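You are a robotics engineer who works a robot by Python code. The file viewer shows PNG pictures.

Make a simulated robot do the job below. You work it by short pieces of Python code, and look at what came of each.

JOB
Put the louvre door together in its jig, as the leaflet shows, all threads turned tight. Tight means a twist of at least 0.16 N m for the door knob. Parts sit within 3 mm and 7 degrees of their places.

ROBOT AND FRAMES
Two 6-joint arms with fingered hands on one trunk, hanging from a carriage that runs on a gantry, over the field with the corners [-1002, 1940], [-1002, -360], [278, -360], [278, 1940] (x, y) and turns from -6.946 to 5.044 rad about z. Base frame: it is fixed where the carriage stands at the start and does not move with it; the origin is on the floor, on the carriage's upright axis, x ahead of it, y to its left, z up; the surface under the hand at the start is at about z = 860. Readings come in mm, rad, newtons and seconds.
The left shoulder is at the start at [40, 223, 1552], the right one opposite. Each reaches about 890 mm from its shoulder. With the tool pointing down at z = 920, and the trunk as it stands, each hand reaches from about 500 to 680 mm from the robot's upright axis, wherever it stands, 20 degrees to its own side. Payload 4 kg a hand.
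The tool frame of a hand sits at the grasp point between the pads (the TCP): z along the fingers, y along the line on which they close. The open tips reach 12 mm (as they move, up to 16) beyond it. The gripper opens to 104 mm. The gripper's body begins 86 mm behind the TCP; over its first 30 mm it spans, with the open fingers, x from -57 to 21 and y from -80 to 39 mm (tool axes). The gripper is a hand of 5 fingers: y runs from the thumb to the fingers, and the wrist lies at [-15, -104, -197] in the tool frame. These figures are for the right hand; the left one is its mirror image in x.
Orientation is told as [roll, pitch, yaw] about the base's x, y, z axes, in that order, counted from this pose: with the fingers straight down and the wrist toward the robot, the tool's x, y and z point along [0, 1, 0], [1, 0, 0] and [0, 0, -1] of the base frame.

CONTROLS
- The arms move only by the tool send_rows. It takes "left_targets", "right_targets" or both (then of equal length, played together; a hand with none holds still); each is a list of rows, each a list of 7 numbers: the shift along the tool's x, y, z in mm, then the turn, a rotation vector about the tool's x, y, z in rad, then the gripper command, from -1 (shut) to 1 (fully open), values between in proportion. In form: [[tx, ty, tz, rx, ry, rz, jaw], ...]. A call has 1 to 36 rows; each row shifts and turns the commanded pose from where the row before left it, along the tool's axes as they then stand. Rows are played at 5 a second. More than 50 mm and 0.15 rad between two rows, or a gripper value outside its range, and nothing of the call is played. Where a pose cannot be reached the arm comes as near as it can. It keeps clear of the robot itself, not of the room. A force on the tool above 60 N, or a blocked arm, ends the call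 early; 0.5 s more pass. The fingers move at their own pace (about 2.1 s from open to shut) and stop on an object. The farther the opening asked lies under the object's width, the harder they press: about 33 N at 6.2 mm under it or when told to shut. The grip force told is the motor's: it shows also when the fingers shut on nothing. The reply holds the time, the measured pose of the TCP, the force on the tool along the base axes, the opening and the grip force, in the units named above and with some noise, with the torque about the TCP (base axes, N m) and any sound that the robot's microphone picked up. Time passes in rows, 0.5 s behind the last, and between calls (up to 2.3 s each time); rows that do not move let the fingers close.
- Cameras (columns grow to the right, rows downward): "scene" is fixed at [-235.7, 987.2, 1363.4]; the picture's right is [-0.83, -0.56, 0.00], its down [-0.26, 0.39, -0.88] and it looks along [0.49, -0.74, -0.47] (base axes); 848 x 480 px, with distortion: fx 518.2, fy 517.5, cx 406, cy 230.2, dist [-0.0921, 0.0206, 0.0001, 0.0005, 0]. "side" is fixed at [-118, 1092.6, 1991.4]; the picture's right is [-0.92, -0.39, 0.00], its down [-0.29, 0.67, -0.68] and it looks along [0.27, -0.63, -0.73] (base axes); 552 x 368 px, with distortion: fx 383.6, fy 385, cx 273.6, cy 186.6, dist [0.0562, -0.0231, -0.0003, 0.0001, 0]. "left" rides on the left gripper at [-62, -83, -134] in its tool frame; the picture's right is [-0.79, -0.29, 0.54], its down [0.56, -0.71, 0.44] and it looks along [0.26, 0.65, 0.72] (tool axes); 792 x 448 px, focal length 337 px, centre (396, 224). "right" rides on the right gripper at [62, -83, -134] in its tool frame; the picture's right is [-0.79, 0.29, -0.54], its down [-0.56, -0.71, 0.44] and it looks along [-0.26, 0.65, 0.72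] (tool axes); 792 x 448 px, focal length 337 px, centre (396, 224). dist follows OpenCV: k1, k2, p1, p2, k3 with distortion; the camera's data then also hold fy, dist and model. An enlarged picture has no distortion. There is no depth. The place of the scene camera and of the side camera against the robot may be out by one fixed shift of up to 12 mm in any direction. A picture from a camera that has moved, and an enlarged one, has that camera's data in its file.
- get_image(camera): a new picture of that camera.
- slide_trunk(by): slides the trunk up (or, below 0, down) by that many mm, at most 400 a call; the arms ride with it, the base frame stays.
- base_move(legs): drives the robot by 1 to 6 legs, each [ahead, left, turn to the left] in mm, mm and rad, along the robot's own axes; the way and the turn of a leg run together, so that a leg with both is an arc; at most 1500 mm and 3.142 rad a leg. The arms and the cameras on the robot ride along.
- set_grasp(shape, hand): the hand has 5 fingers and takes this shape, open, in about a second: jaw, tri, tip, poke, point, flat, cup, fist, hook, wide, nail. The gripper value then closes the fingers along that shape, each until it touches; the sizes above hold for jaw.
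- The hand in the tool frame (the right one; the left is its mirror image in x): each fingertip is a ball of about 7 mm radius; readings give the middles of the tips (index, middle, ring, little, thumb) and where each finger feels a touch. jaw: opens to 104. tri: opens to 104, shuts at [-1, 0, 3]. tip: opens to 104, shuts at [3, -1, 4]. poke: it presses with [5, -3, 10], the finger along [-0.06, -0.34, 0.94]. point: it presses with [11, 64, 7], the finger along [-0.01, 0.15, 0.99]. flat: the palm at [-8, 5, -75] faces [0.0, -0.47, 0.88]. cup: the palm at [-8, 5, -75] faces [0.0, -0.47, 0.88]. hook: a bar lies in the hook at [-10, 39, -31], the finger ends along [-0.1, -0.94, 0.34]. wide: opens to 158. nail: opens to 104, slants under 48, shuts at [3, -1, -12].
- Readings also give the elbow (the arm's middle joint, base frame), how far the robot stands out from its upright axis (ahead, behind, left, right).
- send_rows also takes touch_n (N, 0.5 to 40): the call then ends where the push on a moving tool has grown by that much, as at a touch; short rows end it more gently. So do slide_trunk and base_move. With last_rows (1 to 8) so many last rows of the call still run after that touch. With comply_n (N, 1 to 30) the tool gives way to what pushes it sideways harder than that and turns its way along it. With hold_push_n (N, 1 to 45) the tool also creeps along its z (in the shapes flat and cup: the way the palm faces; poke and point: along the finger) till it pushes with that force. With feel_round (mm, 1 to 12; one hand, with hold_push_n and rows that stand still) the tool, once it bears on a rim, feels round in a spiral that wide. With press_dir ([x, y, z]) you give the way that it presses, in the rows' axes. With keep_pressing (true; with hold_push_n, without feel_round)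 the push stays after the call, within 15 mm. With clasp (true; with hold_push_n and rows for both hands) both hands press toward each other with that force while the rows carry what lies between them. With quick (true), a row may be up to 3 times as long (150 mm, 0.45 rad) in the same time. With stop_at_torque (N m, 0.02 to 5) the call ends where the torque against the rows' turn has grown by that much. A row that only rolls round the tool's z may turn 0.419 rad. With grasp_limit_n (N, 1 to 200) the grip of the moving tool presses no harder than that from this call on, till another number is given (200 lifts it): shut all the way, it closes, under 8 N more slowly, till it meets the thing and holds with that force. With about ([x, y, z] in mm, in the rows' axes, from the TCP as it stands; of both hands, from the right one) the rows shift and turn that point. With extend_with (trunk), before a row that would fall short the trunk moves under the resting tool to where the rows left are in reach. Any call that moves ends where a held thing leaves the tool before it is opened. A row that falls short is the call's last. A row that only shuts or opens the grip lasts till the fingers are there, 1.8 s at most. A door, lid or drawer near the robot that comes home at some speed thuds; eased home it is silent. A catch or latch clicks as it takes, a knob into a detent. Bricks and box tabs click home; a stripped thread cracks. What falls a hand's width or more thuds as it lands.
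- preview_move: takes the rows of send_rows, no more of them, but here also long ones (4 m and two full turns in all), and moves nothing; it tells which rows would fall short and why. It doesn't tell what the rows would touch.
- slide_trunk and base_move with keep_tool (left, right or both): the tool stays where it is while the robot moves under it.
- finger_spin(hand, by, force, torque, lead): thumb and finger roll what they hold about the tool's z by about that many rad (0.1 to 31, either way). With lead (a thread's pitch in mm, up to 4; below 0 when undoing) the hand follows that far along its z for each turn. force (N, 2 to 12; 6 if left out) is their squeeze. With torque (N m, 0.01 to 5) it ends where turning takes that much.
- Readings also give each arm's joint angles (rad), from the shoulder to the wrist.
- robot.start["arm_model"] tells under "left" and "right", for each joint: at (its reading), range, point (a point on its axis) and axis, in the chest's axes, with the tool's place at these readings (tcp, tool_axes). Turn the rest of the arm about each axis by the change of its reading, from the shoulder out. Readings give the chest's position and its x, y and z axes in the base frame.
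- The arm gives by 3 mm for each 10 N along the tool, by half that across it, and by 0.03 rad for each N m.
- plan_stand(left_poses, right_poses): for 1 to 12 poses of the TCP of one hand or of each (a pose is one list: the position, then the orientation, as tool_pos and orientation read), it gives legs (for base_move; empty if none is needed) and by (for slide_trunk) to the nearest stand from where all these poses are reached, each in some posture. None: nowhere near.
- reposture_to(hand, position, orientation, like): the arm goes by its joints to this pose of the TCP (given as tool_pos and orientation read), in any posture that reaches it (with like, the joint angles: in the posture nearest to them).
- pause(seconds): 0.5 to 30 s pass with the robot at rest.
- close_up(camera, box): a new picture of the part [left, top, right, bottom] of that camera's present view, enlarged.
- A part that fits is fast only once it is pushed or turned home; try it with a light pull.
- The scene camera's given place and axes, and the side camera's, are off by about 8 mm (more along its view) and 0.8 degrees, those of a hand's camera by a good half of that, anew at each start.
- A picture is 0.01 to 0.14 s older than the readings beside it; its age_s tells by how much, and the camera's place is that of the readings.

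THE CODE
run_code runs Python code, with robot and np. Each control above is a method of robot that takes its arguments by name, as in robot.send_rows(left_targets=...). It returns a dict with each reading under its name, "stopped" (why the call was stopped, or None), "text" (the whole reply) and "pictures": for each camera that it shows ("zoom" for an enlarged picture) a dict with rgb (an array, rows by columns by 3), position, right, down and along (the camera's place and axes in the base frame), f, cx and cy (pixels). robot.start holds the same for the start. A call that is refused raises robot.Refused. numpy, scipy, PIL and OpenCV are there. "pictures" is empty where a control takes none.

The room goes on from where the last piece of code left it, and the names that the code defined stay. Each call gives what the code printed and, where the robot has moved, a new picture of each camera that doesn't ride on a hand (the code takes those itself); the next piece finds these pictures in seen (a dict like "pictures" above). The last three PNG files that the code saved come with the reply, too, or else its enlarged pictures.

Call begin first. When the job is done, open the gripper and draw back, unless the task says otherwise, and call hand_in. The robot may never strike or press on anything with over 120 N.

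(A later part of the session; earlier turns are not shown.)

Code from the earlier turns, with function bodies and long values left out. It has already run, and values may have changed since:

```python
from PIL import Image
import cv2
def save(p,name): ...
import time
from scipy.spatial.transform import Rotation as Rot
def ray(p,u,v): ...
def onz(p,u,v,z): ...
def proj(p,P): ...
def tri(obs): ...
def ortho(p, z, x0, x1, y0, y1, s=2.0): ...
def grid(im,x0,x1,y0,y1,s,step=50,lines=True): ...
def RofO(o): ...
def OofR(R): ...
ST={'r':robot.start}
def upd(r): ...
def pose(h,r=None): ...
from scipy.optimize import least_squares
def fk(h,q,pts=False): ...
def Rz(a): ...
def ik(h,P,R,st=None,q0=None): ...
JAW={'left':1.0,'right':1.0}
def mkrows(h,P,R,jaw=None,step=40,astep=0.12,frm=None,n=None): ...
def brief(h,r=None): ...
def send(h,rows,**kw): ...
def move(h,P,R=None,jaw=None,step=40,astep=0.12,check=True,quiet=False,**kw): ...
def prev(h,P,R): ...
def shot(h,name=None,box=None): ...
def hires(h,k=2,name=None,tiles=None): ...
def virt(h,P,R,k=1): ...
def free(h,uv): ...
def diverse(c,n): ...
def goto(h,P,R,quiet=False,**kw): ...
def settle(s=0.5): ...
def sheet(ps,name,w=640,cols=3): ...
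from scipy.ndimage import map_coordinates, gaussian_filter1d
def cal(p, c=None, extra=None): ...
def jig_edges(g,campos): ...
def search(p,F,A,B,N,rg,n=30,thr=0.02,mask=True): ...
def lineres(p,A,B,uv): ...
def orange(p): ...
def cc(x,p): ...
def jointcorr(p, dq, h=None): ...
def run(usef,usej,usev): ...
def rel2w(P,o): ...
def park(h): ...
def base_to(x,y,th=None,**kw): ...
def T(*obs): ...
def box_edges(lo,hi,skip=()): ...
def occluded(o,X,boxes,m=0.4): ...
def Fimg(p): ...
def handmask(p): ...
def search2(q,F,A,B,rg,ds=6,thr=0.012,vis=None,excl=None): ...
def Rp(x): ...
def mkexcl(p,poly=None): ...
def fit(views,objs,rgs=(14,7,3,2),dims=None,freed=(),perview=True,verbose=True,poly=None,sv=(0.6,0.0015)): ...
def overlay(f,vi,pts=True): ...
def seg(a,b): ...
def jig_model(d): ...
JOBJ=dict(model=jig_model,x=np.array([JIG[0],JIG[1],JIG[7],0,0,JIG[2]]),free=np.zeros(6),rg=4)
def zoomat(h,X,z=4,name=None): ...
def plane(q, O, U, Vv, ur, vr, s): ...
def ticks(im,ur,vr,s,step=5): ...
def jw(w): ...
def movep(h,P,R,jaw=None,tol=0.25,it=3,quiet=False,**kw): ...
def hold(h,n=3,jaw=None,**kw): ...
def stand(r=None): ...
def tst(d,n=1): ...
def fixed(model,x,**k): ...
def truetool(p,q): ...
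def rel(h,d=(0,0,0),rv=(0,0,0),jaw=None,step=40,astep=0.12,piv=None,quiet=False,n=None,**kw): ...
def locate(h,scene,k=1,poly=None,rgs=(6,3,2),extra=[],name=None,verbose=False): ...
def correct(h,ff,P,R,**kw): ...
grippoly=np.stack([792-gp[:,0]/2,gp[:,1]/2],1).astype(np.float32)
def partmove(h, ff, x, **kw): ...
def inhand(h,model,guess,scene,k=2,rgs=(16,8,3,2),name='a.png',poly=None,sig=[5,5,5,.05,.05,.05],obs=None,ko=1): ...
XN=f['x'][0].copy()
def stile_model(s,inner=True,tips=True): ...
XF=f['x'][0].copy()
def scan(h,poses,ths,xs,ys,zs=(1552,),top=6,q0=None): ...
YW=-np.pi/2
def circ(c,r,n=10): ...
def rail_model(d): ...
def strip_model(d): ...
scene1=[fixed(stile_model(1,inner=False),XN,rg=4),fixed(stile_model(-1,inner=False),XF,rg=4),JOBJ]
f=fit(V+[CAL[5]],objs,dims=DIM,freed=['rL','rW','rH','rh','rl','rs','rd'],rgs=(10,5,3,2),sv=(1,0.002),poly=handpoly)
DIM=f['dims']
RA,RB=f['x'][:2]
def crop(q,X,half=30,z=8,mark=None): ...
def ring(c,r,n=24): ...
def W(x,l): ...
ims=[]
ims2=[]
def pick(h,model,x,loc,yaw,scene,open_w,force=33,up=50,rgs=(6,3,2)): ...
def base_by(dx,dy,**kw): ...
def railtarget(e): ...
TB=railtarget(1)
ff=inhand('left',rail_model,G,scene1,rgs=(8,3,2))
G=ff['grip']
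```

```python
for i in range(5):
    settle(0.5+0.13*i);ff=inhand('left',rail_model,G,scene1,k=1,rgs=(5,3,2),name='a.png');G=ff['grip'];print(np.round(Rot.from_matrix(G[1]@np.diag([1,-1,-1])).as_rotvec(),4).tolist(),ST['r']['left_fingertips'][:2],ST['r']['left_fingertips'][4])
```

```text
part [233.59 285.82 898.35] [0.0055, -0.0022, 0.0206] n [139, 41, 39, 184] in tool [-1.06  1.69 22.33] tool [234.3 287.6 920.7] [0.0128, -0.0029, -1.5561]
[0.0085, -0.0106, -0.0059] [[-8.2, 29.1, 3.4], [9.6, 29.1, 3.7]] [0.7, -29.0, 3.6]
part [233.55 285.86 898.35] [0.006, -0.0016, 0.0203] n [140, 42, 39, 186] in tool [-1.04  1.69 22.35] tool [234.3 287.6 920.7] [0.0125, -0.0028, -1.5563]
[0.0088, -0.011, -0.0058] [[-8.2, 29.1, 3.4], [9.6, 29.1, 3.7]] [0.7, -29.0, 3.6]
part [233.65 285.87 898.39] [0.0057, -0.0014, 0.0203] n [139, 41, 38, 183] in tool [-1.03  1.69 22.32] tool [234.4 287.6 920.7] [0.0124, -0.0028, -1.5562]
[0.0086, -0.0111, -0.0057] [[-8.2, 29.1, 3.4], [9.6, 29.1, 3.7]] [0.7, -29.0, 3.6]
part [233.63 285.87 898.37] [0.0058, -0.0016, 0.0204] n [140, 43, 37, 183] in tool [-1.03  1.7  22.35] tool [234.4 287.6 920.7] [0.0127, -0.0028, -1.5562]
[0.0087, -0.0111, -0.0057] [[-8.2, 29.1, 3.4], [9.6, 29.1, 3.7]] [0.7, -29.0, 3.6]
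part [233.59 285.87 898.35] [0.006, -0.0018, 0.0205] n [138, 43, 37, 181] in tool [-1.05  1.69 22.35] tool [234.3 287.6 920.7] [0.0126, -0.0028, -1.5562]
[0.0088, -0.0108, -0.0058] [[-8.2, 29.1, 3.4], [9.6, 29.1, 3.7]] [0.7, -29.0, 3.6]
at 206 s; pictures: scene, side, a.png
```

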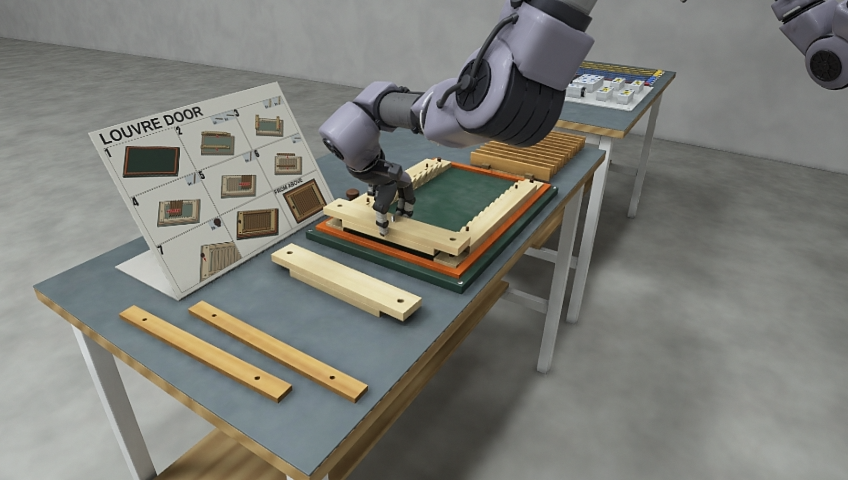

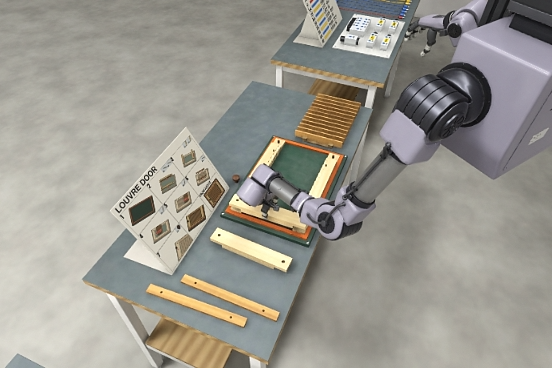

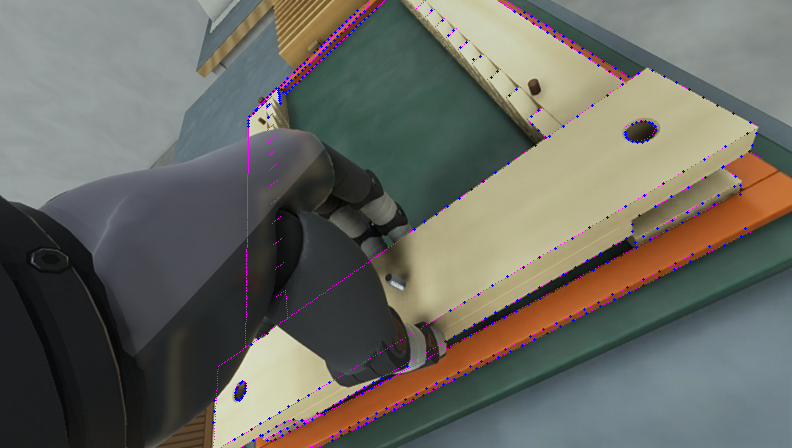

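```python
def servo(h,model,G,scene,x,pts,tol=0.6,tolz=1.0,it=8,gain=0.8,k=1,rgs=(5,3,2),touch=4,**kw):
    x=np.array(x,float);pts=np.array(pts,float)
    for i in range(it+1):
        import io,contextlib
        with contextlib.redirect_stdout(io.StringIO()):
            ff=inhand(h,model,G,scene,k=k,rgs=rgs,name=None,**kw)
        G=ff['grip'];x0=ff['x'][0]
        e=np.array([W(x0,p)-W(x,p) for p in pts]);print(i,'err',e.round(1).tolist(),'rot',((x0-x)[3:]*1000).round(0).tolist())
        if (np.linalg.norm(e[:,:2],axis=1).max()<tol and np.abs(e[:,2]).max()<tolz) or i==it: break
        r=partmove(h,ff,x0+gain*(x-x0),quiet=True,touch_n=touch)
        if r['stopped']: print(r['stopped']);brief(h)
        settle(0.6)
    return ff
HP=[[-123.5,0,14],[123.5,0,14]]
ff=servo('left',rail_model,G,scene1,TB+[0,0.3,17,0,0,0],HP);G=ff['grip'];Image.fromarray(overlay(ff,0)).save('a.png')
```

```text
0 err [[0.2, -0.8, 3.1], [0.1, 4.4, 3.5]] rot [6.0, -2.0, 21.0]
1 err [[-0.6, -2.2, 2.0], [-0.6, -1.3, 0.7]] rot [-6.0, 5.0, 4.0]
2 err [[0.2, -0.2, -1.5], [0.2, -4.1, -0.4]] rot [17.0, -4.0, -16.0]
3 err [[-3.5, 0.9, 3.4], [-3.6, 4.6, 3.2]] rot [-21.0, 1.0, 15.0]
4 err [[-0.9, -1.8, 2.4], [-0.9, 1.5, 0.8]] rot [-57.0, 7.0, 13.0]
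5 err [[2.5, -0.1, 10.4], [2.2, -3.9, -0.4]] rot [25.0, 44.0, -15.0]
stopped in row 1 (left hand): the force on the tool changed by as much as was asked; the commanded pose now lies on the row's line, as far along as the tool got
L t=214 pos [236.3 286.7 916.4] ori [ 0.026  0.038 -1.586] F [ 0.5 -0.1 -2.1] T [-0.09 -0.02  0.  ] w 37.1 g 33.2 stop: stopped in row 1 (left hand): the force on the tool changed by as much as was asked; the commanded pose now lies on the row's line, as far along as the tool got []
6 err [[3.0, 1.1, 11.0], [2.6, -2.5, -1.2]] rot [24.0, 49.0, -15.0]
stopped in row 1 (left hand): the force on the tool changed by as much as was asked; the commanded pose now lies on the row's line, as far along as the tool got
L t=215 pos [235.2 286.3 916.4] ori [ 0.027  0.03  -1.589] F [ 0.5  0.1 -0.5] T [-0.05  0.04  0.01] w 36.8 g 32.9 stop: stopped in row 1 (left hand): the force on the tool changed by as much as was asked; the commanded pose now lies on the row's line, as far along as the tool got []
7 err [[2.9, 1.6, 11.8], [2.6, -2.5, -1.2]] rot [25.0, 53.0, -16.0]
stopped in row 1 (left hand): the force on the tool changed by as much as was asked; the commanded pose now lies on the row's line, as far along as the tool got
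L t=217 pos [236.8 286.8 916.5] ori [ 0.025  0.037 -1.588] F [0.9 0.5 0.3] T [0.02 0.   0.03] w 36.9 g 33.0 stop: stopped in row 1 (left hand): the force on the tool changed by as much as was asked; the commanded pose now lies on the row's line, as far along as the tool got []
8 err [[-4.7, 5.2, 20.3], [-5.3, -0.4, 4.9]] rot [8.0, 62.0, -23.0]
at 218 s; pictures: scene, side, a.png
```

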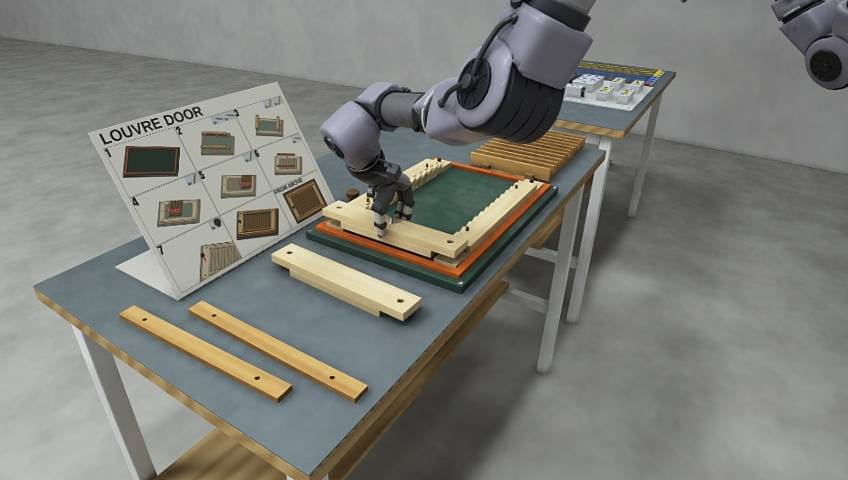

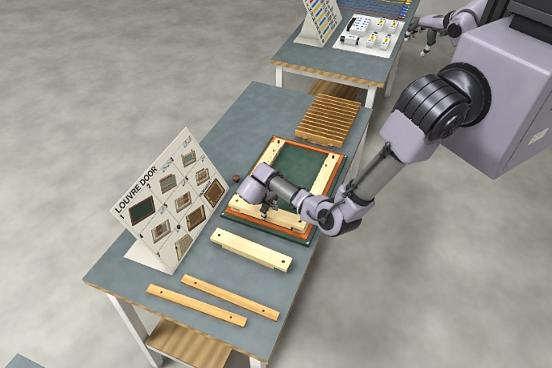

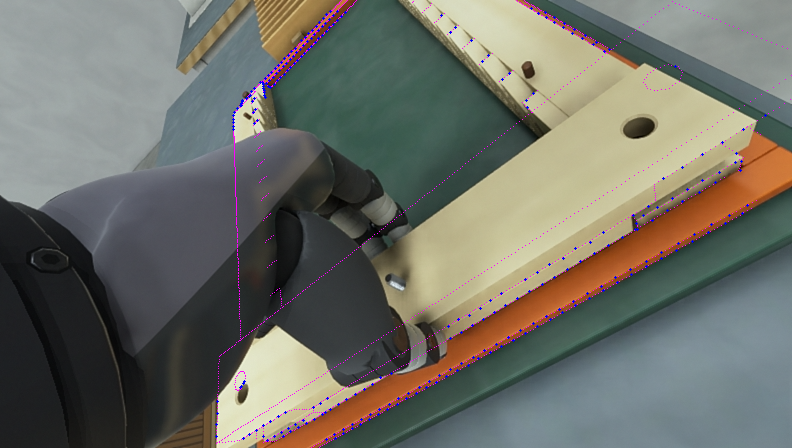

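```python
import io,contextlib
rel('left',[0,0,18],step=6);settle(1.5)
def score(ff,oi=0):
    # share of the visible model samples that found an edge within 1 px
    good=0;t,R=ff['Ps'][oi]
    for vi,o,ei,uv in ff['OB']:
        if o!=oi: continue
        A,B=ff['M'][oi][0][ei];q=ff['Q'][vi];good+=np.sum(np.abs(lineres(q,R@A+t,R@B+t,uv))<0.7*max(1,q['f']/674))
    return int(good)
def inhand(h,model,guess,scene,k=2,rgs=(12,6,3,2),name='a.png',poly=None,sig=[3,3,3,.04,.04,.04],obs=None,ko=2,starts=None,quiet=False,minscore=0,views=None):
    if views is None:
        views=[hires(h,k) if k>1 else shot(h)]
        if obs: views.append(hires(obs,ko) if ko>1 else shot(obs))
    p=views[0];P,R=p['tool'];best=None
    for s in(starts or [np.zeros(6)]):
        s=np.array(s,float)
        x=np.r_[P+R@(guess[0]+s[:3]),Rot.from_matrix(R@Rot.from_rotvec(s[3:]).as_matrix()@guess[1]).as_euler('xyz')]
        ff=fit(views,[dict(model=model,x=x,free=np.ones(6),sig=sig)]+scene,dims=DIM,rgs=rgs,verbose=False,sv=(1.2,0.002),poly=grippoly if poly is None else poly)
        ff['score']=score(ff)
        if best is None or ff['score']>best['score']: best=ff
        if minscore and best['score']>=minscore: break
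    ff=best;Pt,Rt=truetool(p,ff['Q'][0]);x=ff['x'][0];ff['tool']=(Pt,Rt);ff['grip']=(Rt.T@(x[:3]-Pt),Rt.T@Rp(x));ff['views']=views
    ff['ok']=ff['score']>=minscore
    if not quiet: print('part',x[:3].round(2),x[3:].round(4).tolist(),'score',ff['score'],'in tool',ff['grip'][0].round(2),'tool',Pt.round(1),OofR(Rt).round(4).tolist())
    if name: Image.fromarray(overlay(ff,0)).save(name)
    return ff
GN=(np.array([-1,1.7,22.3]),np.diag([1.,-1,-1]))
YS=[np.zeros(6)]+[[0,0,0,0,a,b] for a,b in((0,.025),(0,-.025),(.03,0),(-.03,0))]
ff=inhand('left',rail_model,GN,scene1,starts=YS);G=ff['grip'];print(np.round(Rot.from_matrix(G[1]@np.diag([1,-1,-1])).as_rotvec(),4).tolist())
```

```text
L t=219 pos [235.9 288.  932.8] ori [ 0.024  0.038 -1.587] F [ 0.5  0.4 -3. ] T [-0.01 -0.03 -0.01] w 36.9 g 33.1 stop: None []
part [236.63 287.85 909.27] [0.044, -0.0029, 0.0063] score 106 in tool [-1.82  1.69 22.62] tool [238.  288.7 932. ] [0.0224, 0.0372, -1.5867]
[0.007, -0.0204, -0.0222]
at 220 s; pictures: scene, side, a.png
```

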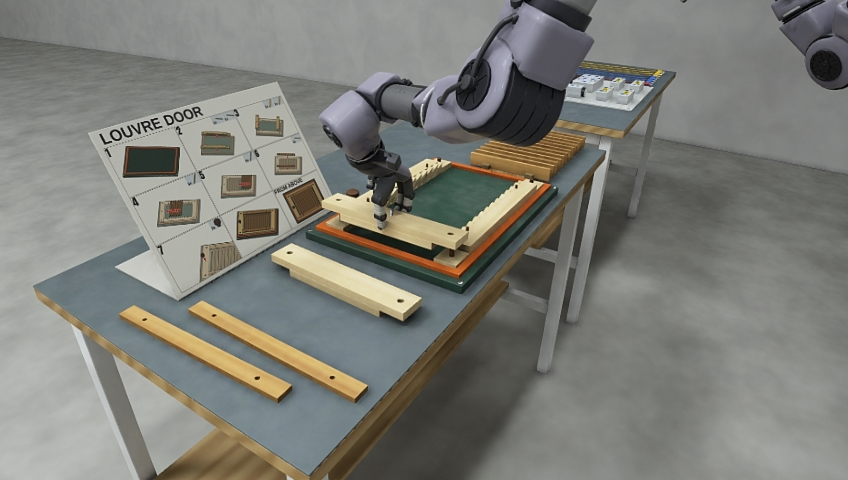

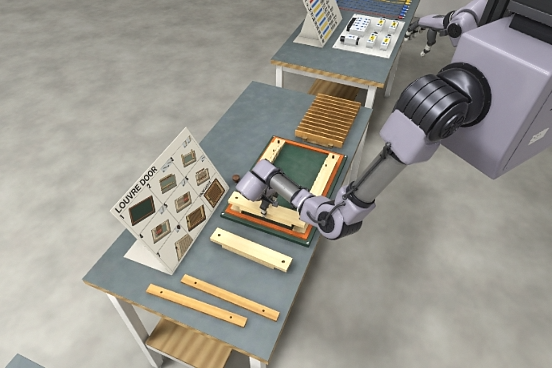

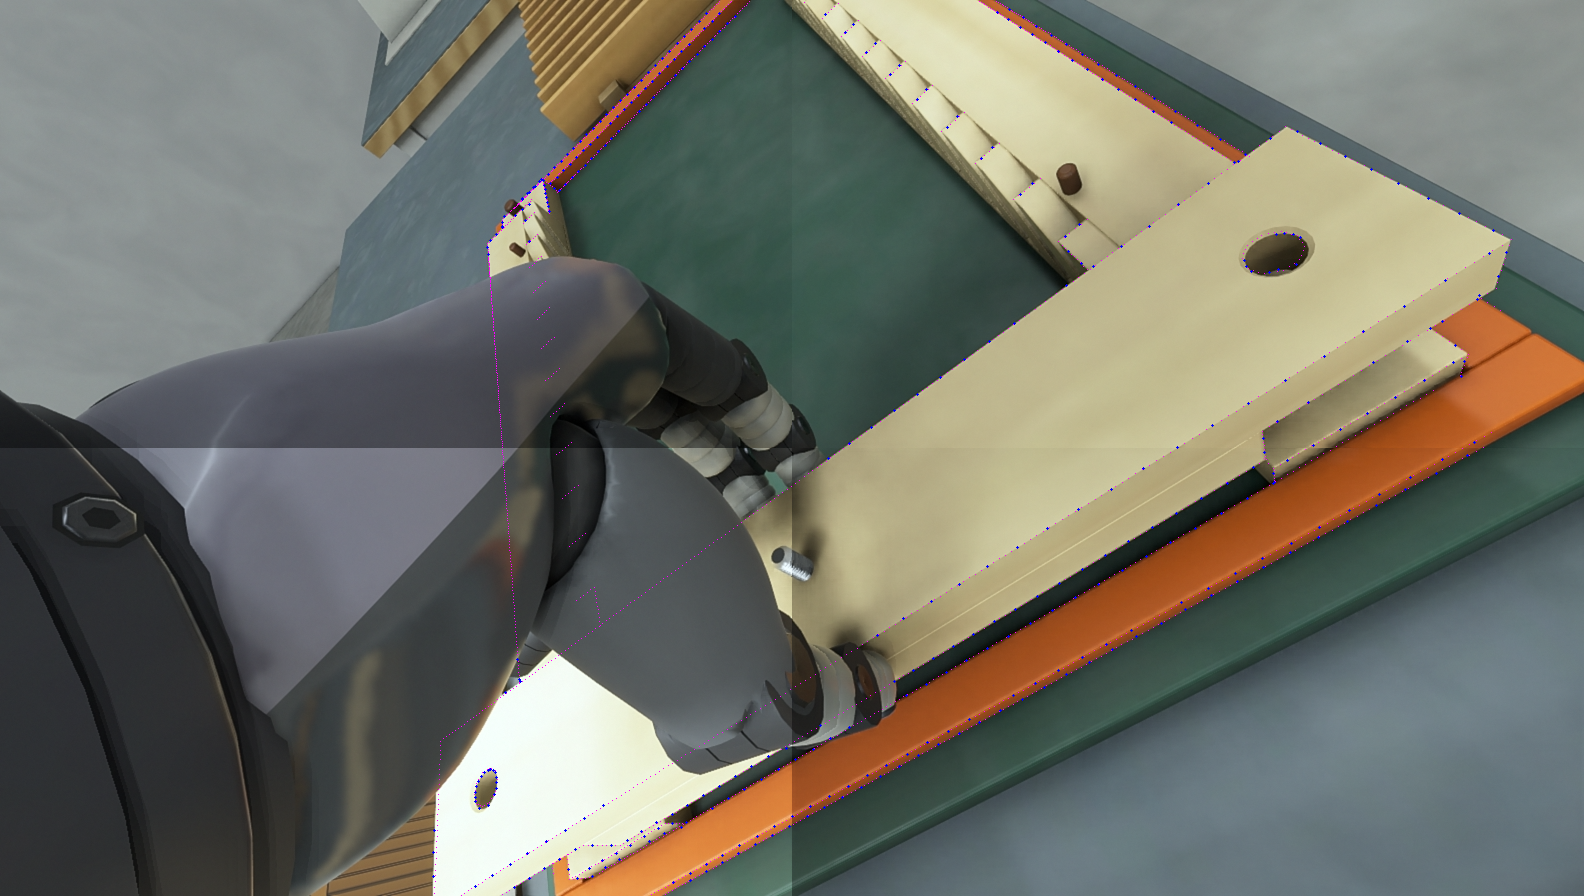

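```python
def servo(h,model,G,scene,x,pts,tol=0.7,tolz=1.0,it=5,gain=1.0,k=2,rgs=(10,5,3,2),touch=4,minscore=80,starts=YS,wait=1.5,ff=None,rtol=0.004,**kw):
    x=np.array(x,float);pts=np.array(pts,float)
    for i in range(it+1):
        if ff is None or i>0: ff=inhand(h,model,G,scene,k=k,rgs=rgs,name=None,quiet=True,starts=starts,minscore=minscore,**kw)
        if not ff['ok']: print('poor fit',ff['score']);break
        G=ff['grip'];x0=ff['x'][0]
        e=np.array([W(x0,p)-W(x,p) for p in pts]);er=Rot.from_matrix(Rp(x0)@Rp(x).T).as_rotvec()
        print(i,'err',e.round(1).tolist(),'rot',(er*1000).round(0).tolist(),'tool',(OofR(ff['tool'][1])*1000).round(0).tolist(),'sc',ff['score'])
        if (np.linalg.norm(e[:,:2],axis=1).max()<tol and np.abs(e[:,2]).max()<tolz) or i==it: break
        if np.abs(e-e.mean(0)).max()<0.6*tol and np.linalg.norm(er)<0.02: r=rel(h,-gain*e.mean(0),quiet=True,touch_n=touch,n=3)
        else: r=partmove(h,ff,x0+gain*(x-x0),quiet=True,touch_n=touch,n=max(3,int(np.abs(e).max()/8)))
        settle(wait)
        if r['stopped']: print(r['stopped']);brief(h);break
    Image.fromarray(overlay(ff,0)).save('a.png')
    return ff
ff=servo('left',rail_model,G,scene1,TB+[0,0.4,19,0,0,0],HP,ff=ff,tol=0.9,tolz=1.5);G=ff['grip']
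```

```text
0 err [[3.2, 2.3, 11.8], [3.2, 4.0, 12.6]] rot [44.0, -3.0, 7.0] tool [22.0, 37.0, -1587.0] sc 106
1 err [[-1.0, 1.6, 0.3], [-1.0, -1.3, 1.5]] rot [2.0, -5.0, -11.0] tool [18.0, -7.0, -1591.0] sc 99
2 err [[-0.2, 0.4, -0.4], [-0.3, -0.4, 0.7]] rot [2.0, -5.0, -3.0] tool [18.0, -6.0, -1583.0] sc 98
at 225 s; pictures: scene, side, a.png
```

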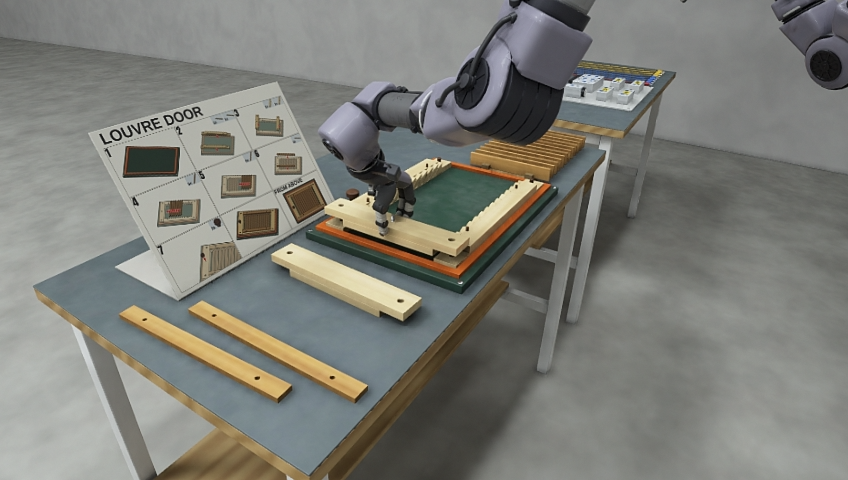

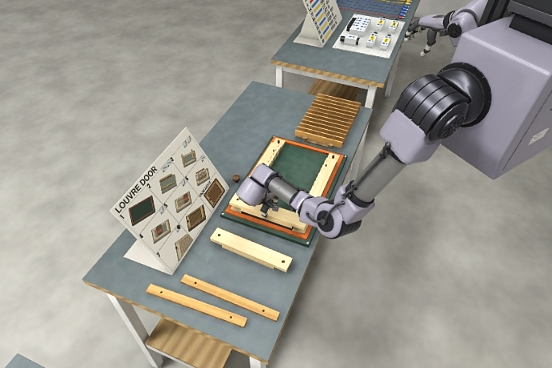

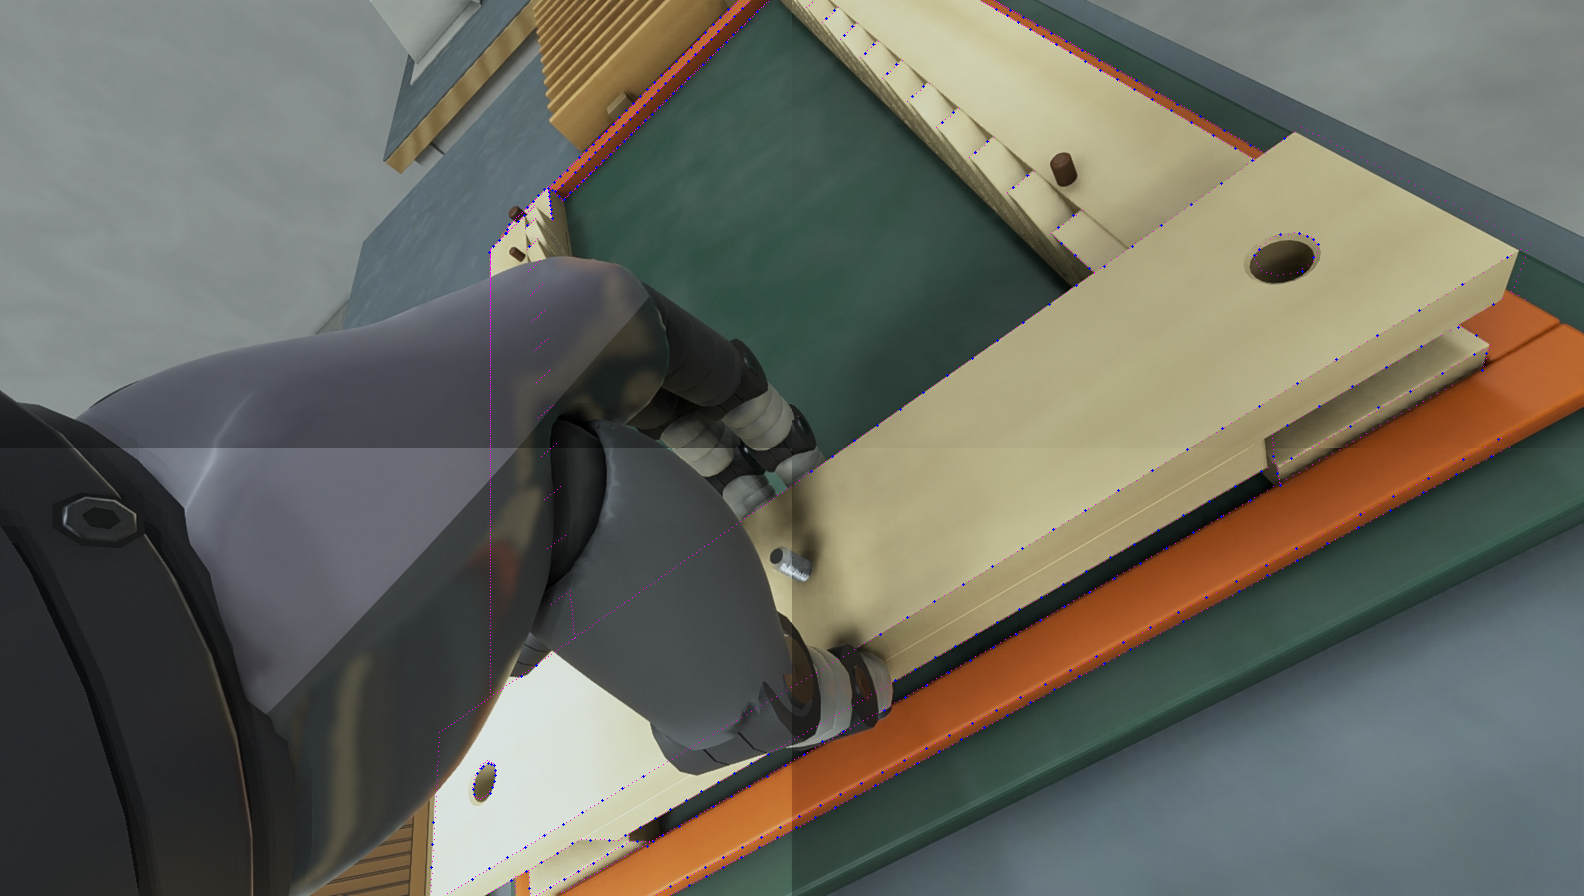

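```python
import inspect,re
def search2(q,F,A,B,rg,ds=6,thr=0.012,vis=None,excl=None):
    Ln=np.linalg.norm(B-A);n=max(2,min(40,int(Ln/(ds if Ln>60 else 3))));t=(np.arange(n)+.5)/n;X=A+np.outer(t,B-A)
    ok=(X-q['position'])@q['along']>30
    if vis is not None: ok&=vis(X)
    X=X[ok]
    if len(X)==0: return np.zeros((0,2))
    uv=proj(q,X);H,W=F.shape[:2]
    ok=(uv[:,0]>8)&(uv[:,0]<W-8)&(uv[:,1]>8)&(uv[:,1]<H-8)
    if excl is not None and ok.any(): ok[ok]&=~excl(uv[ok])
    X=X[ok];uv=uv[ok]
    if len(X)==0: return np.zeros((0,2))
    d=proj(q,X+(B-A)*1e-3)-uv;d/=np.linalg.norm(d,axis=1)[:,None];nr=np.stack([-d[:,1],d[:,0]],1)
    s=np.arange(-rg-3,rg+3.01,0.5)
    pts=uv[:,None,None]+s[None,None,:,None]*nr[:,None,None]+np.arange(-3,4)[None,:,None,None]*d[:,None,None]
    pr=cv2.remap(F,pts[...,0].reshape(-1,len(s)).astype(np.float32),pts[...,1].reshape(-1,len(s)).astype(np.float32),cv2.INTER_LINEAR,borderMode=cv2.BORDER_REPLICATE).reshape(len(X),7,len(s),-1).mean(1)
    g=np.linalg.norm(gaussian_filter1d(pr,1.6,axis=1,order=1)*2,axis=2)
    gw=g*(1-0.4*(s/(rg+3))**2);i=6+np.argmax(gw[:,6:-6],1);a=np.arange(len(X))
    g0,g1,g2=g[a,i-1],g[a,i],g[a,i+1];ok=(g1>thr)&(g1>=g0)&(g1>=g2)
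    o=0.5*(g0-g2)/(g0-2*g1+g2-1e-12)
    return (uv+nr*(s[i]+0.5*o)[:,None])[ok]
for s in([0,0,0,0,0,0],[2,0,0,0,0,0],[-2,0,0,0,0,0]):
    f2=inhand('left',rail_model,G,scene1,starts=[s],views=ff['views'],rgs=(16,10,5,3,2),name=None)
ff=inhand('left',rail_model,G,scene1,starts=[[0,0,0,0,0,0],[2,0,0,0,0,0]],views=ff['views'],rgs=(16,10,5,3,2));G=ff['grip'];print(TB)
```

```text
part [228.51 284.63 898.71] [-0.0011, -0.0202, 0.0028] score 114 in tool [-7.54  0.94 20.34] tool [235.7 285.6 919.2] [0.018, -0.0063, -1.5827]
part [234.72 283.82 896.78] [0.0006, -0.0022, -0.0048] score 134 in tool [-1.37  1.67 22.39] tool [235.7 285.6 919.2] [0.0179, -0.0063, -1.5827]
part [228.47 284.63 898.69] [-0.0012, -0.0206, 0.0029] score 114 in tool [-7.59  0.95 20.36] tool [235.7 285.6 919.2] [0.0179, -0.0064, -1.5827]
part [234.72 283.82 896.78] [0.0006, -0.0022, -0.0048] score 134 in tool [-1.37  1.67 22.39] tool [235.7 285.6 919.2] [0.0179, -0.0063, -1.5827]
[233.406 283.674 878.05    0.      0.     -0.001]
at 225 s; pictures: a.png
```

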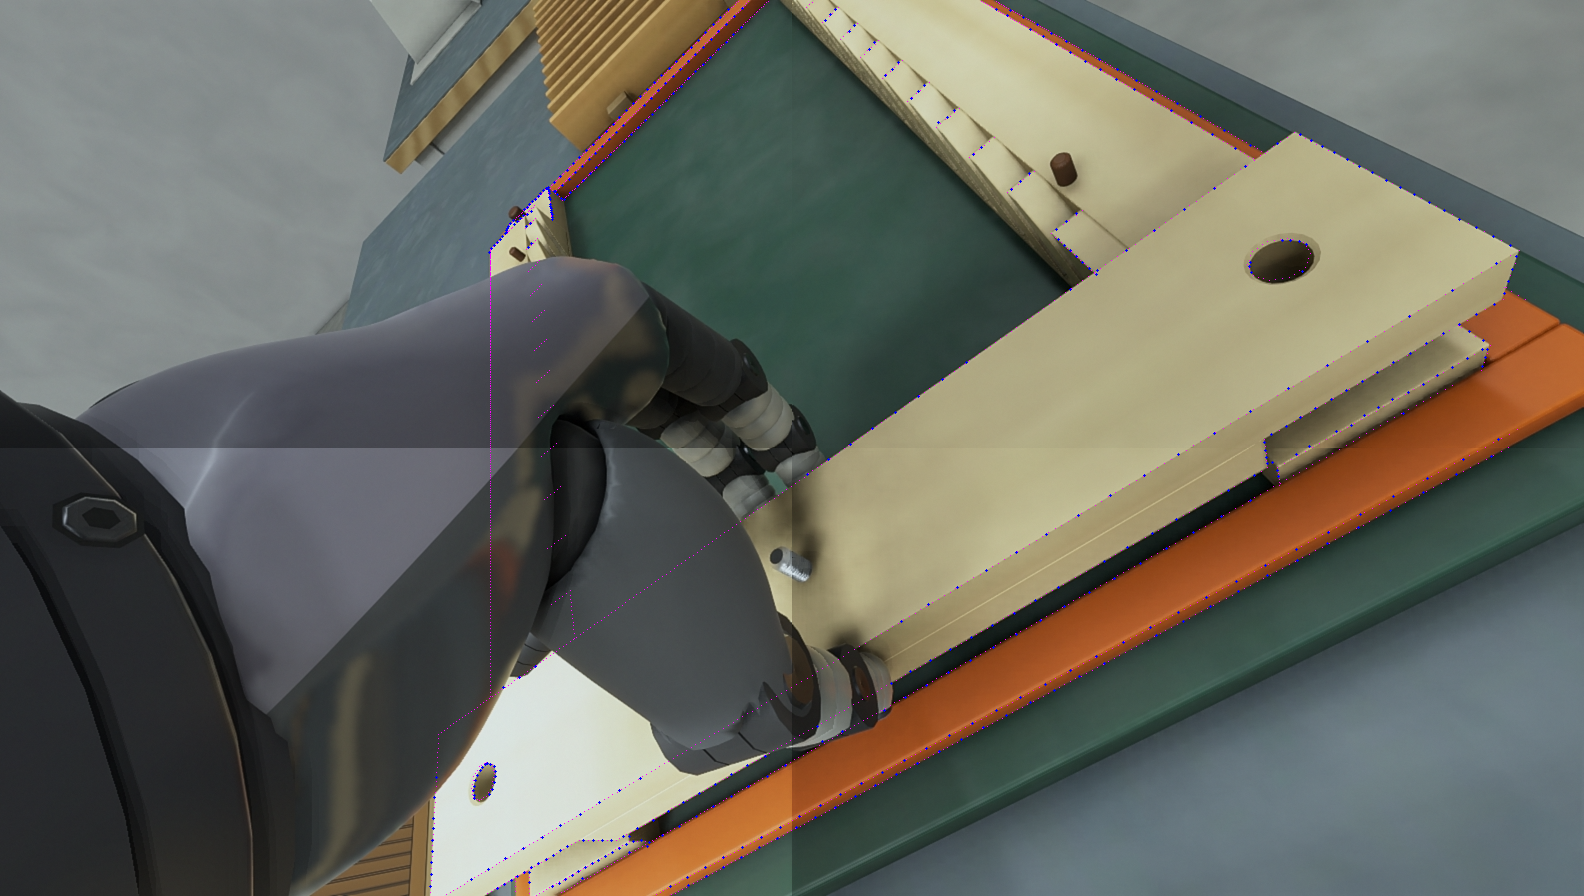

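```python
YS=[np.zeros(6)]+[[0,0,0,0,0,b] for b in(.02,-.02)]+[[1.5,0,0,0,0,0],[-1.5,0,0,0,0,0]]
ff=servo('left',rail_model,G,scene1,TB+[0,0.4,18,0,0,0],HP,ff=dict(ff,ok=True),tol=0.85,tolz=1.5,minscore=125,rgs=(7,4,2),it=4);G=ff['grip']
e=np.array([W(ff['x'][0],p)-W(TB,p) for p in HP])
if ff['ok'] and np.abs(e[:,:2]).max()<1.3:
    r=rel('left',[0,0,-19],step=1.0,touch_n=8);settle();brief('left')
    ff=inhand('left',rail_model,G,scene1,starts=YS,minscore=115,rgs=(7,4,2))
```

```text
0 err [[1.3, 0.3, 0.5], [1.3, -0.8, 1.0]] rot [1.0, -2.0, -4.0] tool [18.0, -6.0, -1583.0] sc 134
poor fit 117
at 228 s; pictures: scene, side, a.png
```

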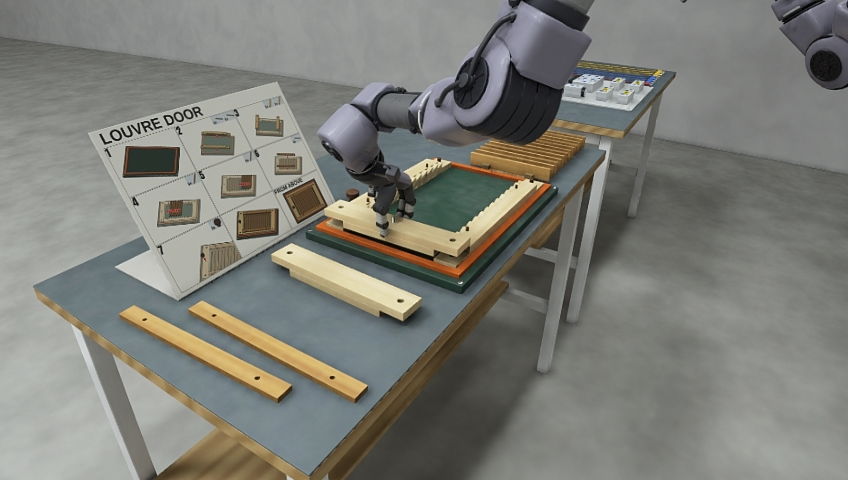

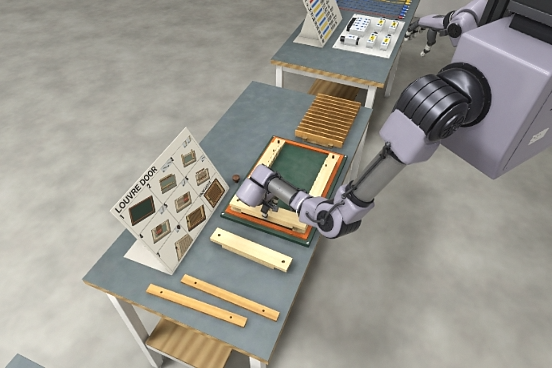

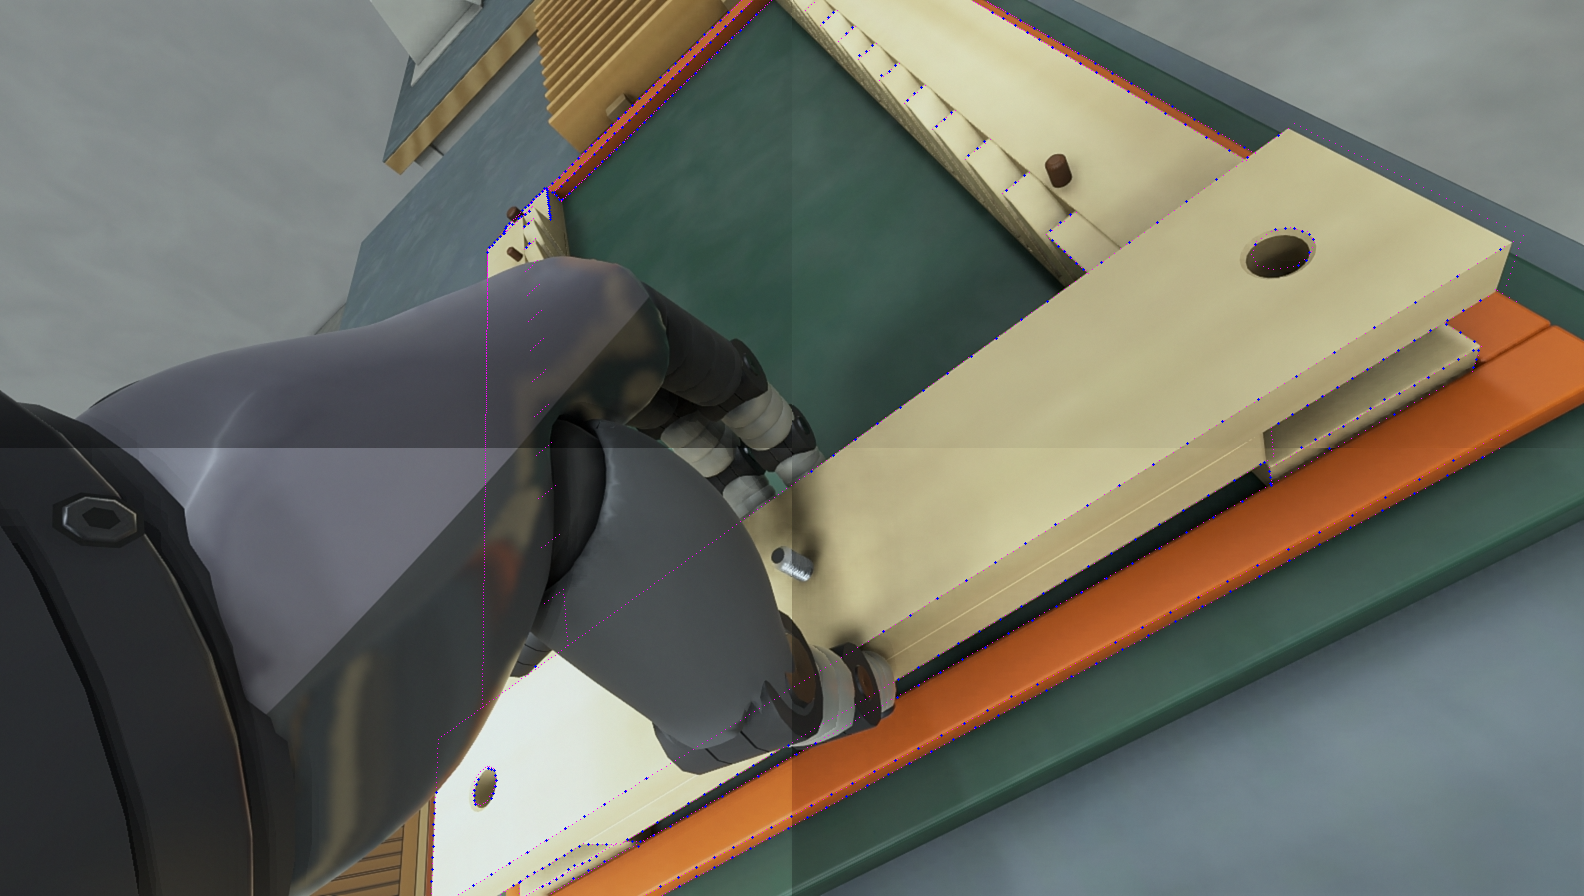

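```python
def woodness(rgb):
    I=cv2.GaussianBlur(rgb.astype(np.float32),(0,0),0.7);R,Gc,B=I[...,0],I[...,1],I[...,2]
    sat=(R-B)/(R+20);hue=(Gc-B)/(np.maximum(R-B,1))
    return np.clip((sat-0.10)/0.08,0,1)*np.clip((hue-0.42)/0.1,0,1)*np.clip((1.45-hue)/0.15,0,1)*np.clip((R-45)/25,0,1)
def Fimg(p,coarse=False):
    F=np.sqrt(p['rgb'].astype(np.float32)/255)
    if not coarse: return F
    w=woodness(p['rgb']);near=cv2.dilate(w,np.ones((5,5)))
    return np.dstack([F*0.5,0.5*w]).astype(np.float32)
def fit(views,objs,rgs=(14,7,3,2),dims=None,freed=(),perview=True,verbose=True,poly=None,sv=(0.6,0.0015)):
    dims=dict(dims or {});n=len(views);no=len(objs)
    y0=np.r_[np.concatenate([o['x'] for o in objs]),[dims[k] for k in freed],np.zeros(6*n)]
    act=np.r_[np.concatenate([o['free'] for o in objs]),np.ones(len(freed)),np.full(6*n,perview)].astype(bool)
    sc=np.r_[np.tile([1,1,1,.004,.004,.004],no),np.ones(len(freed)),np.tile([1,1,1,.003,.003,.003],n)]
    sig=np.r_[np.concatenate([o.get('sig',[30,30,30,.3,.3,.3]) for o in objs]),np.full(len(freed),10.),np.tile([sv[0]]*3+[sv[1]]*3,n)]
    yi=y0.copy();Fs=[Fimg(p) for p in views];Fc=[Fimg(p,True) for p in views];EX=[mkexcl(p,poly) for p in views]
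    M0=[o['model'](dims) for o in objs];M0=[(np.array(E),B) for E,B in M0]
    def unpack(y):
        d=dict(dims);d.update({k:y[6*no+i] for i,k in enumerate(freed)})
        M=[o['model'](d) for o in objs] if freed else M0;Ps=[(y[6*i:6*i+3],Rp(y[6*i:6*i+6])) for i in range(no)]
        b=6*no+len(freed);Q=[cal(p,extra=y[b+6*i:b+6*i+6]) for i,p in enumerate(views)]
        return d,M,Ps,Q
    for rg in rgs:
        d,M,Ps,Q=unpack(y0);OB=[]
        for vi,q in enumerate(Q):
            def vis(X):
                occ=np.zeros(len(X),bool)
                for (E,Bx),(t,R) in zip(M,Ps): occ|=occluded(R.T@(q['position']-t),(X-t)@R,Bx)
                return ~occ
            for oi,((E,Bx),(t,R)) in enumerate(zip(M,Ps)):
                r_=min(rg,objs[oi].get('rg',99))*max(1,q['f']/674)
                for ei,(A,B) in enumerate(E):
                    uv=search2(q,Fc[vi] if (rg>3 and objs[oi].get('wood',objs[oi] is not JOBJ)) else Fs[vi],R@A+t,R@B+t,r_,vis=vis,excl=EX[vi],thr=0.012 if rg<=3 else 0.02)
                    if len(uv)>=1: OB.append((vi,oi,ei,uv))
        vi_=np.concatenate([np.full(len(o[3]),o[0]) for o in OB]);UV=np.concatenate([o[3] for o in OB]);ob_=np.concatenate([np.full(len(o[3]),k) for k,o in enumerate(OB)])
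        off=np.cumsum([0]+[len(m[0]) for m in M]);eidx=np.array([off[o[1]]+o[2] for o in OB]);v=np.array([o[0] for o in OB])
        def res(z):
            y=y0.copy();y[act]=z;d,M,Ps,Q=unpack(y)
            AB=np.concatenate([np.array(M[i][0]).reshape(-1,2,3)@Ps[i][1].T+Ps[i][0] for i in range(no)])[eidx]
            C=np.array([[q['right'],q['down'],q['along']] for q in Q])[v];O=np.array([q['position'] for q in Q])[v]
            nn=np.einsum('nij,nj->ni',C,np.cross(AB[:,0]-O,AB[:,1]-O));nn/=np.hypot(nn[:,0],nn[:,1])[:,None]
            K=np.array([[q['cx'],q['cy'],q['f']] for q in Q])[vi_];nn=nn[ob_]
            r=(nn[:,0]*(UV[:,0]-K[:,0])+nn[:,1]*(UV[:,1]-K[:,1])+nn[:,2]*K[:,2])*674/K[:,2]
            fs=max(0.5,rg/4);r=np.sign(r)*fs*np.sqrt(np.log1p((r/fs)**2))
            return np.r_[r,((y-yi)/sig)[act]*1.0]
        s=least_squares(res,y0[act],x_scale=sc[act],max_nfev=15);y0[act]=s.x
    d,M,Ps,Q=unpack(y0);r=s.fun[:len(UV)]
    if verbose:
        print('pts',len(UV),'med',np.median(np.abs(r)).round(2),{k:round(float(d[k]),2) for k in freed})
        for i in range(no):
            if any(objs[i]['free']): print(' obj',i,y0[6*i:6*i+3].round(2),(y0[6*i+3:6*i+6]).round(4).tolist(),'n',sum(len(o[3]) for o in OB if o[1]==i))
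        if perview: print(' view corr',(y0[6*no+len(freed):].reshape(-1,6)*[1,1,1,1e3,1e3,1e3]).round(1).tolist())
    return dict(x=[y0[6*i:6*i+6].copy() for i in range(no)],dims=d,Q=Q,M=M,Ps=Ps,OB=OB)
vw=ff['views'];t=time.time()
for s in YS: f2=inhand('left',rail_model,GN,scene1,starts=[s],views=vw,rgs=(20,10,5,3,2),name=None)
print(time.time()-t)
Image.fromarray((woodness(vw[0]['rgb'])*255).astype(np.uint8)[::2,::2]).save('b.png')
for i in range(3):
    settle(0.6);ff=inhand('left',rail_model,GN,scene1,k=1,rgs=(10,5,3,2))
```

```text
part [233.02 284.48 895.36] [-0.0049, 0.0049, 0.0092] score 131 in tool [-1.7   1.58 22.33] tool [234.5 286.3 917.7] [0.0105, -0.0113, -1.5824]
part [233.03 284.48 895.36] [-0.0049, 0.005, 0.0092] score 132 in tool [-1.69  1.58 22.33] tool [234.5 286.3 917.7] [0.0105, -0.0112, -1.5825]
part [233.02 284.47 895.37] [-0.0052, 0.0049, 0.0092] score 132 in tool [-1.7   1.59 22.32] tool [234.5 286.3 917.7] [0.0105, -0.0113, -1.5824]
part [233.01 284.46 895.36] [-0.0051, 0.0048, 0.0092] score 129 in tool [-1.7   1.59 22.34] tool [234.5 286.3 917.7] [0.0106, -0.0112, -1.5825]
part [233.01 284.47 895.35] [-0.005, 0.0048, 0.0092] score 130 in tool [-1.7   1.59 22.34] tool [234.5 286.3 917.7] [0.0105, -0.0113, -1.5824]
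10.715531587600708
part [233.15 284.48 895.46] [-0.0038, 0.007, 0.0078] score 136 in tool [-1.66  1.54 22.44] tool [234.6 286.2 917.9] [0.0114, -0.0109, -1.5828]
part [233.1  284.55 895.66] [-0.0042, 0.0042, 0.0089] score 135 in tool [-1.67  1.45 22.18] tool [234.5 286.2 917.8] [0.0116, -0.0111, -1.5827]
part [233.19 284.46 895.41] [-0.0037, 0.0079, 0.0073] score 135 in tool [-1.58  1.53 22.42] tool [234.5 286.2 917.8] [0.0115, -0.0111, -1.5827]
at 229 s; pictures: scene, side, b.png, a.png
```

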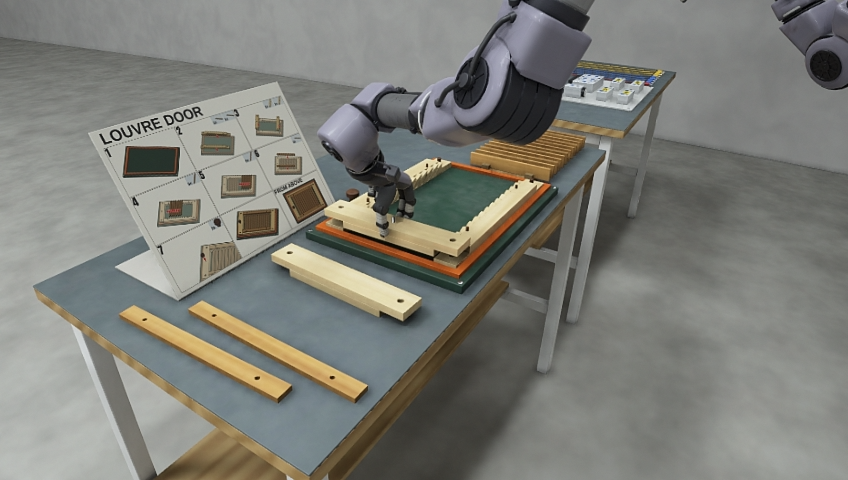

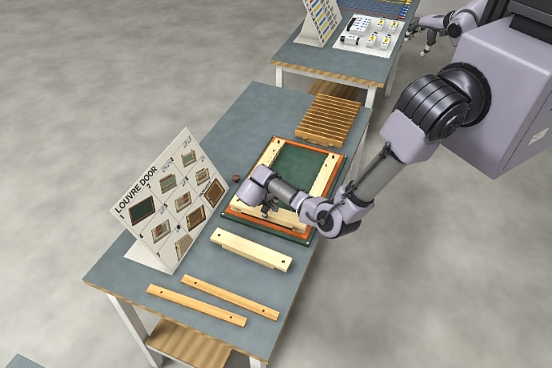

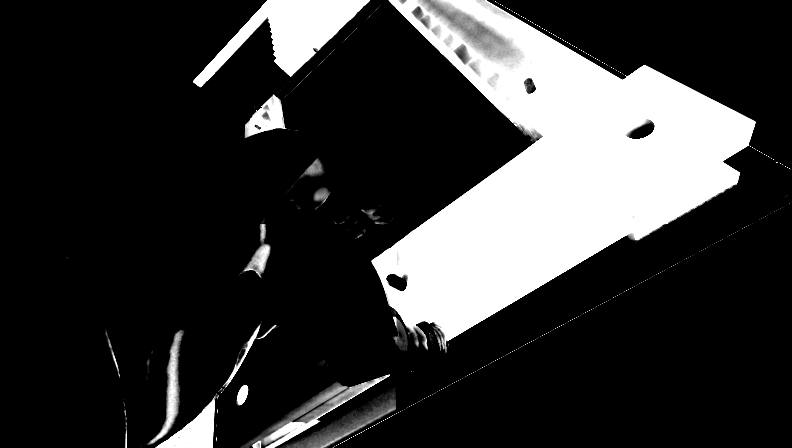

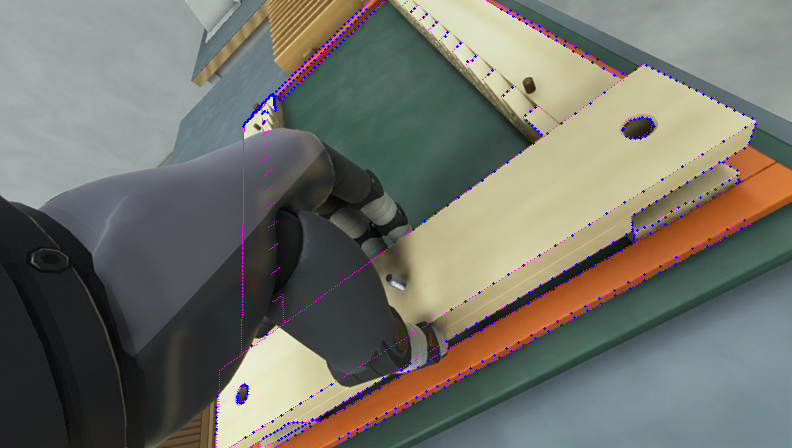

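```python
G=ff['grip'];rel('left',[0.2,0,0],rv=[0,0,-0.005],n=3);settle(1.5)
ff=inhand('left',rail_model,G,scene1,k=1,rgs=(10,5,3,2),name=None);print(np.array([W(ff['x'][0],p)-W(TB,p) for p in HP]))
r=rel('left',[0,0,-18],step=1.0,touch_n=8);settle();brief('left')
ff=inhand('left',rail_model,G,scene1,k=1,rgs=(10,5,3,2));print(np.array([W(ff['x'][0],p)-W(TB,p) for p in HP]))
```

```text
L t=230 pos [233.2 284.6 918.6] ori [ 0.012 -0.011 -1.582] F [-0.3 -0.2 -2. ] T [-0.02  0.02 -0.01] w 36.7 g 33.1 stop: None []
part [233.94 283.52 895.42] [-0.0022, 0.0053, -0.0134] score 143 in tool [-1.06  1.6  22.44] tool [234.8 285.4 917.9] [0.0114, -0.0114, -1.5828]
[[ 0.616  1.461 18.017]
 [ 0.59  -1.709 16.716]]
L t=236 pos [234.5 283.8 902.8] ori [ 0.011 -0.008 -1.581] F [ 0.   0.4 -0.4] T [ 0.05 -0.01  0.06] w 36.7 g 33.3 stop: None []
L t=236 pos [234.5 283.8 902.8] ori [ 0.011 -0.008 -1.581] F [-0.55  0.34  0.22] T [0.03 0.   0.06] w 36.7 g 33.0 stop: None []
part [233.19 283.43 878.13] [-0.0084, -0.0021, 0.0024] score 88 in tool [-1.58  1.88 22.26] tool [234.5 285.5 900.4] [0.0125, -0.0103, -1.5811]
[[-0.243 -0.499 -0.181]
 [-0.244  0.238  0.332]]
at 236 s; pictures: scene, side, a.png
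```

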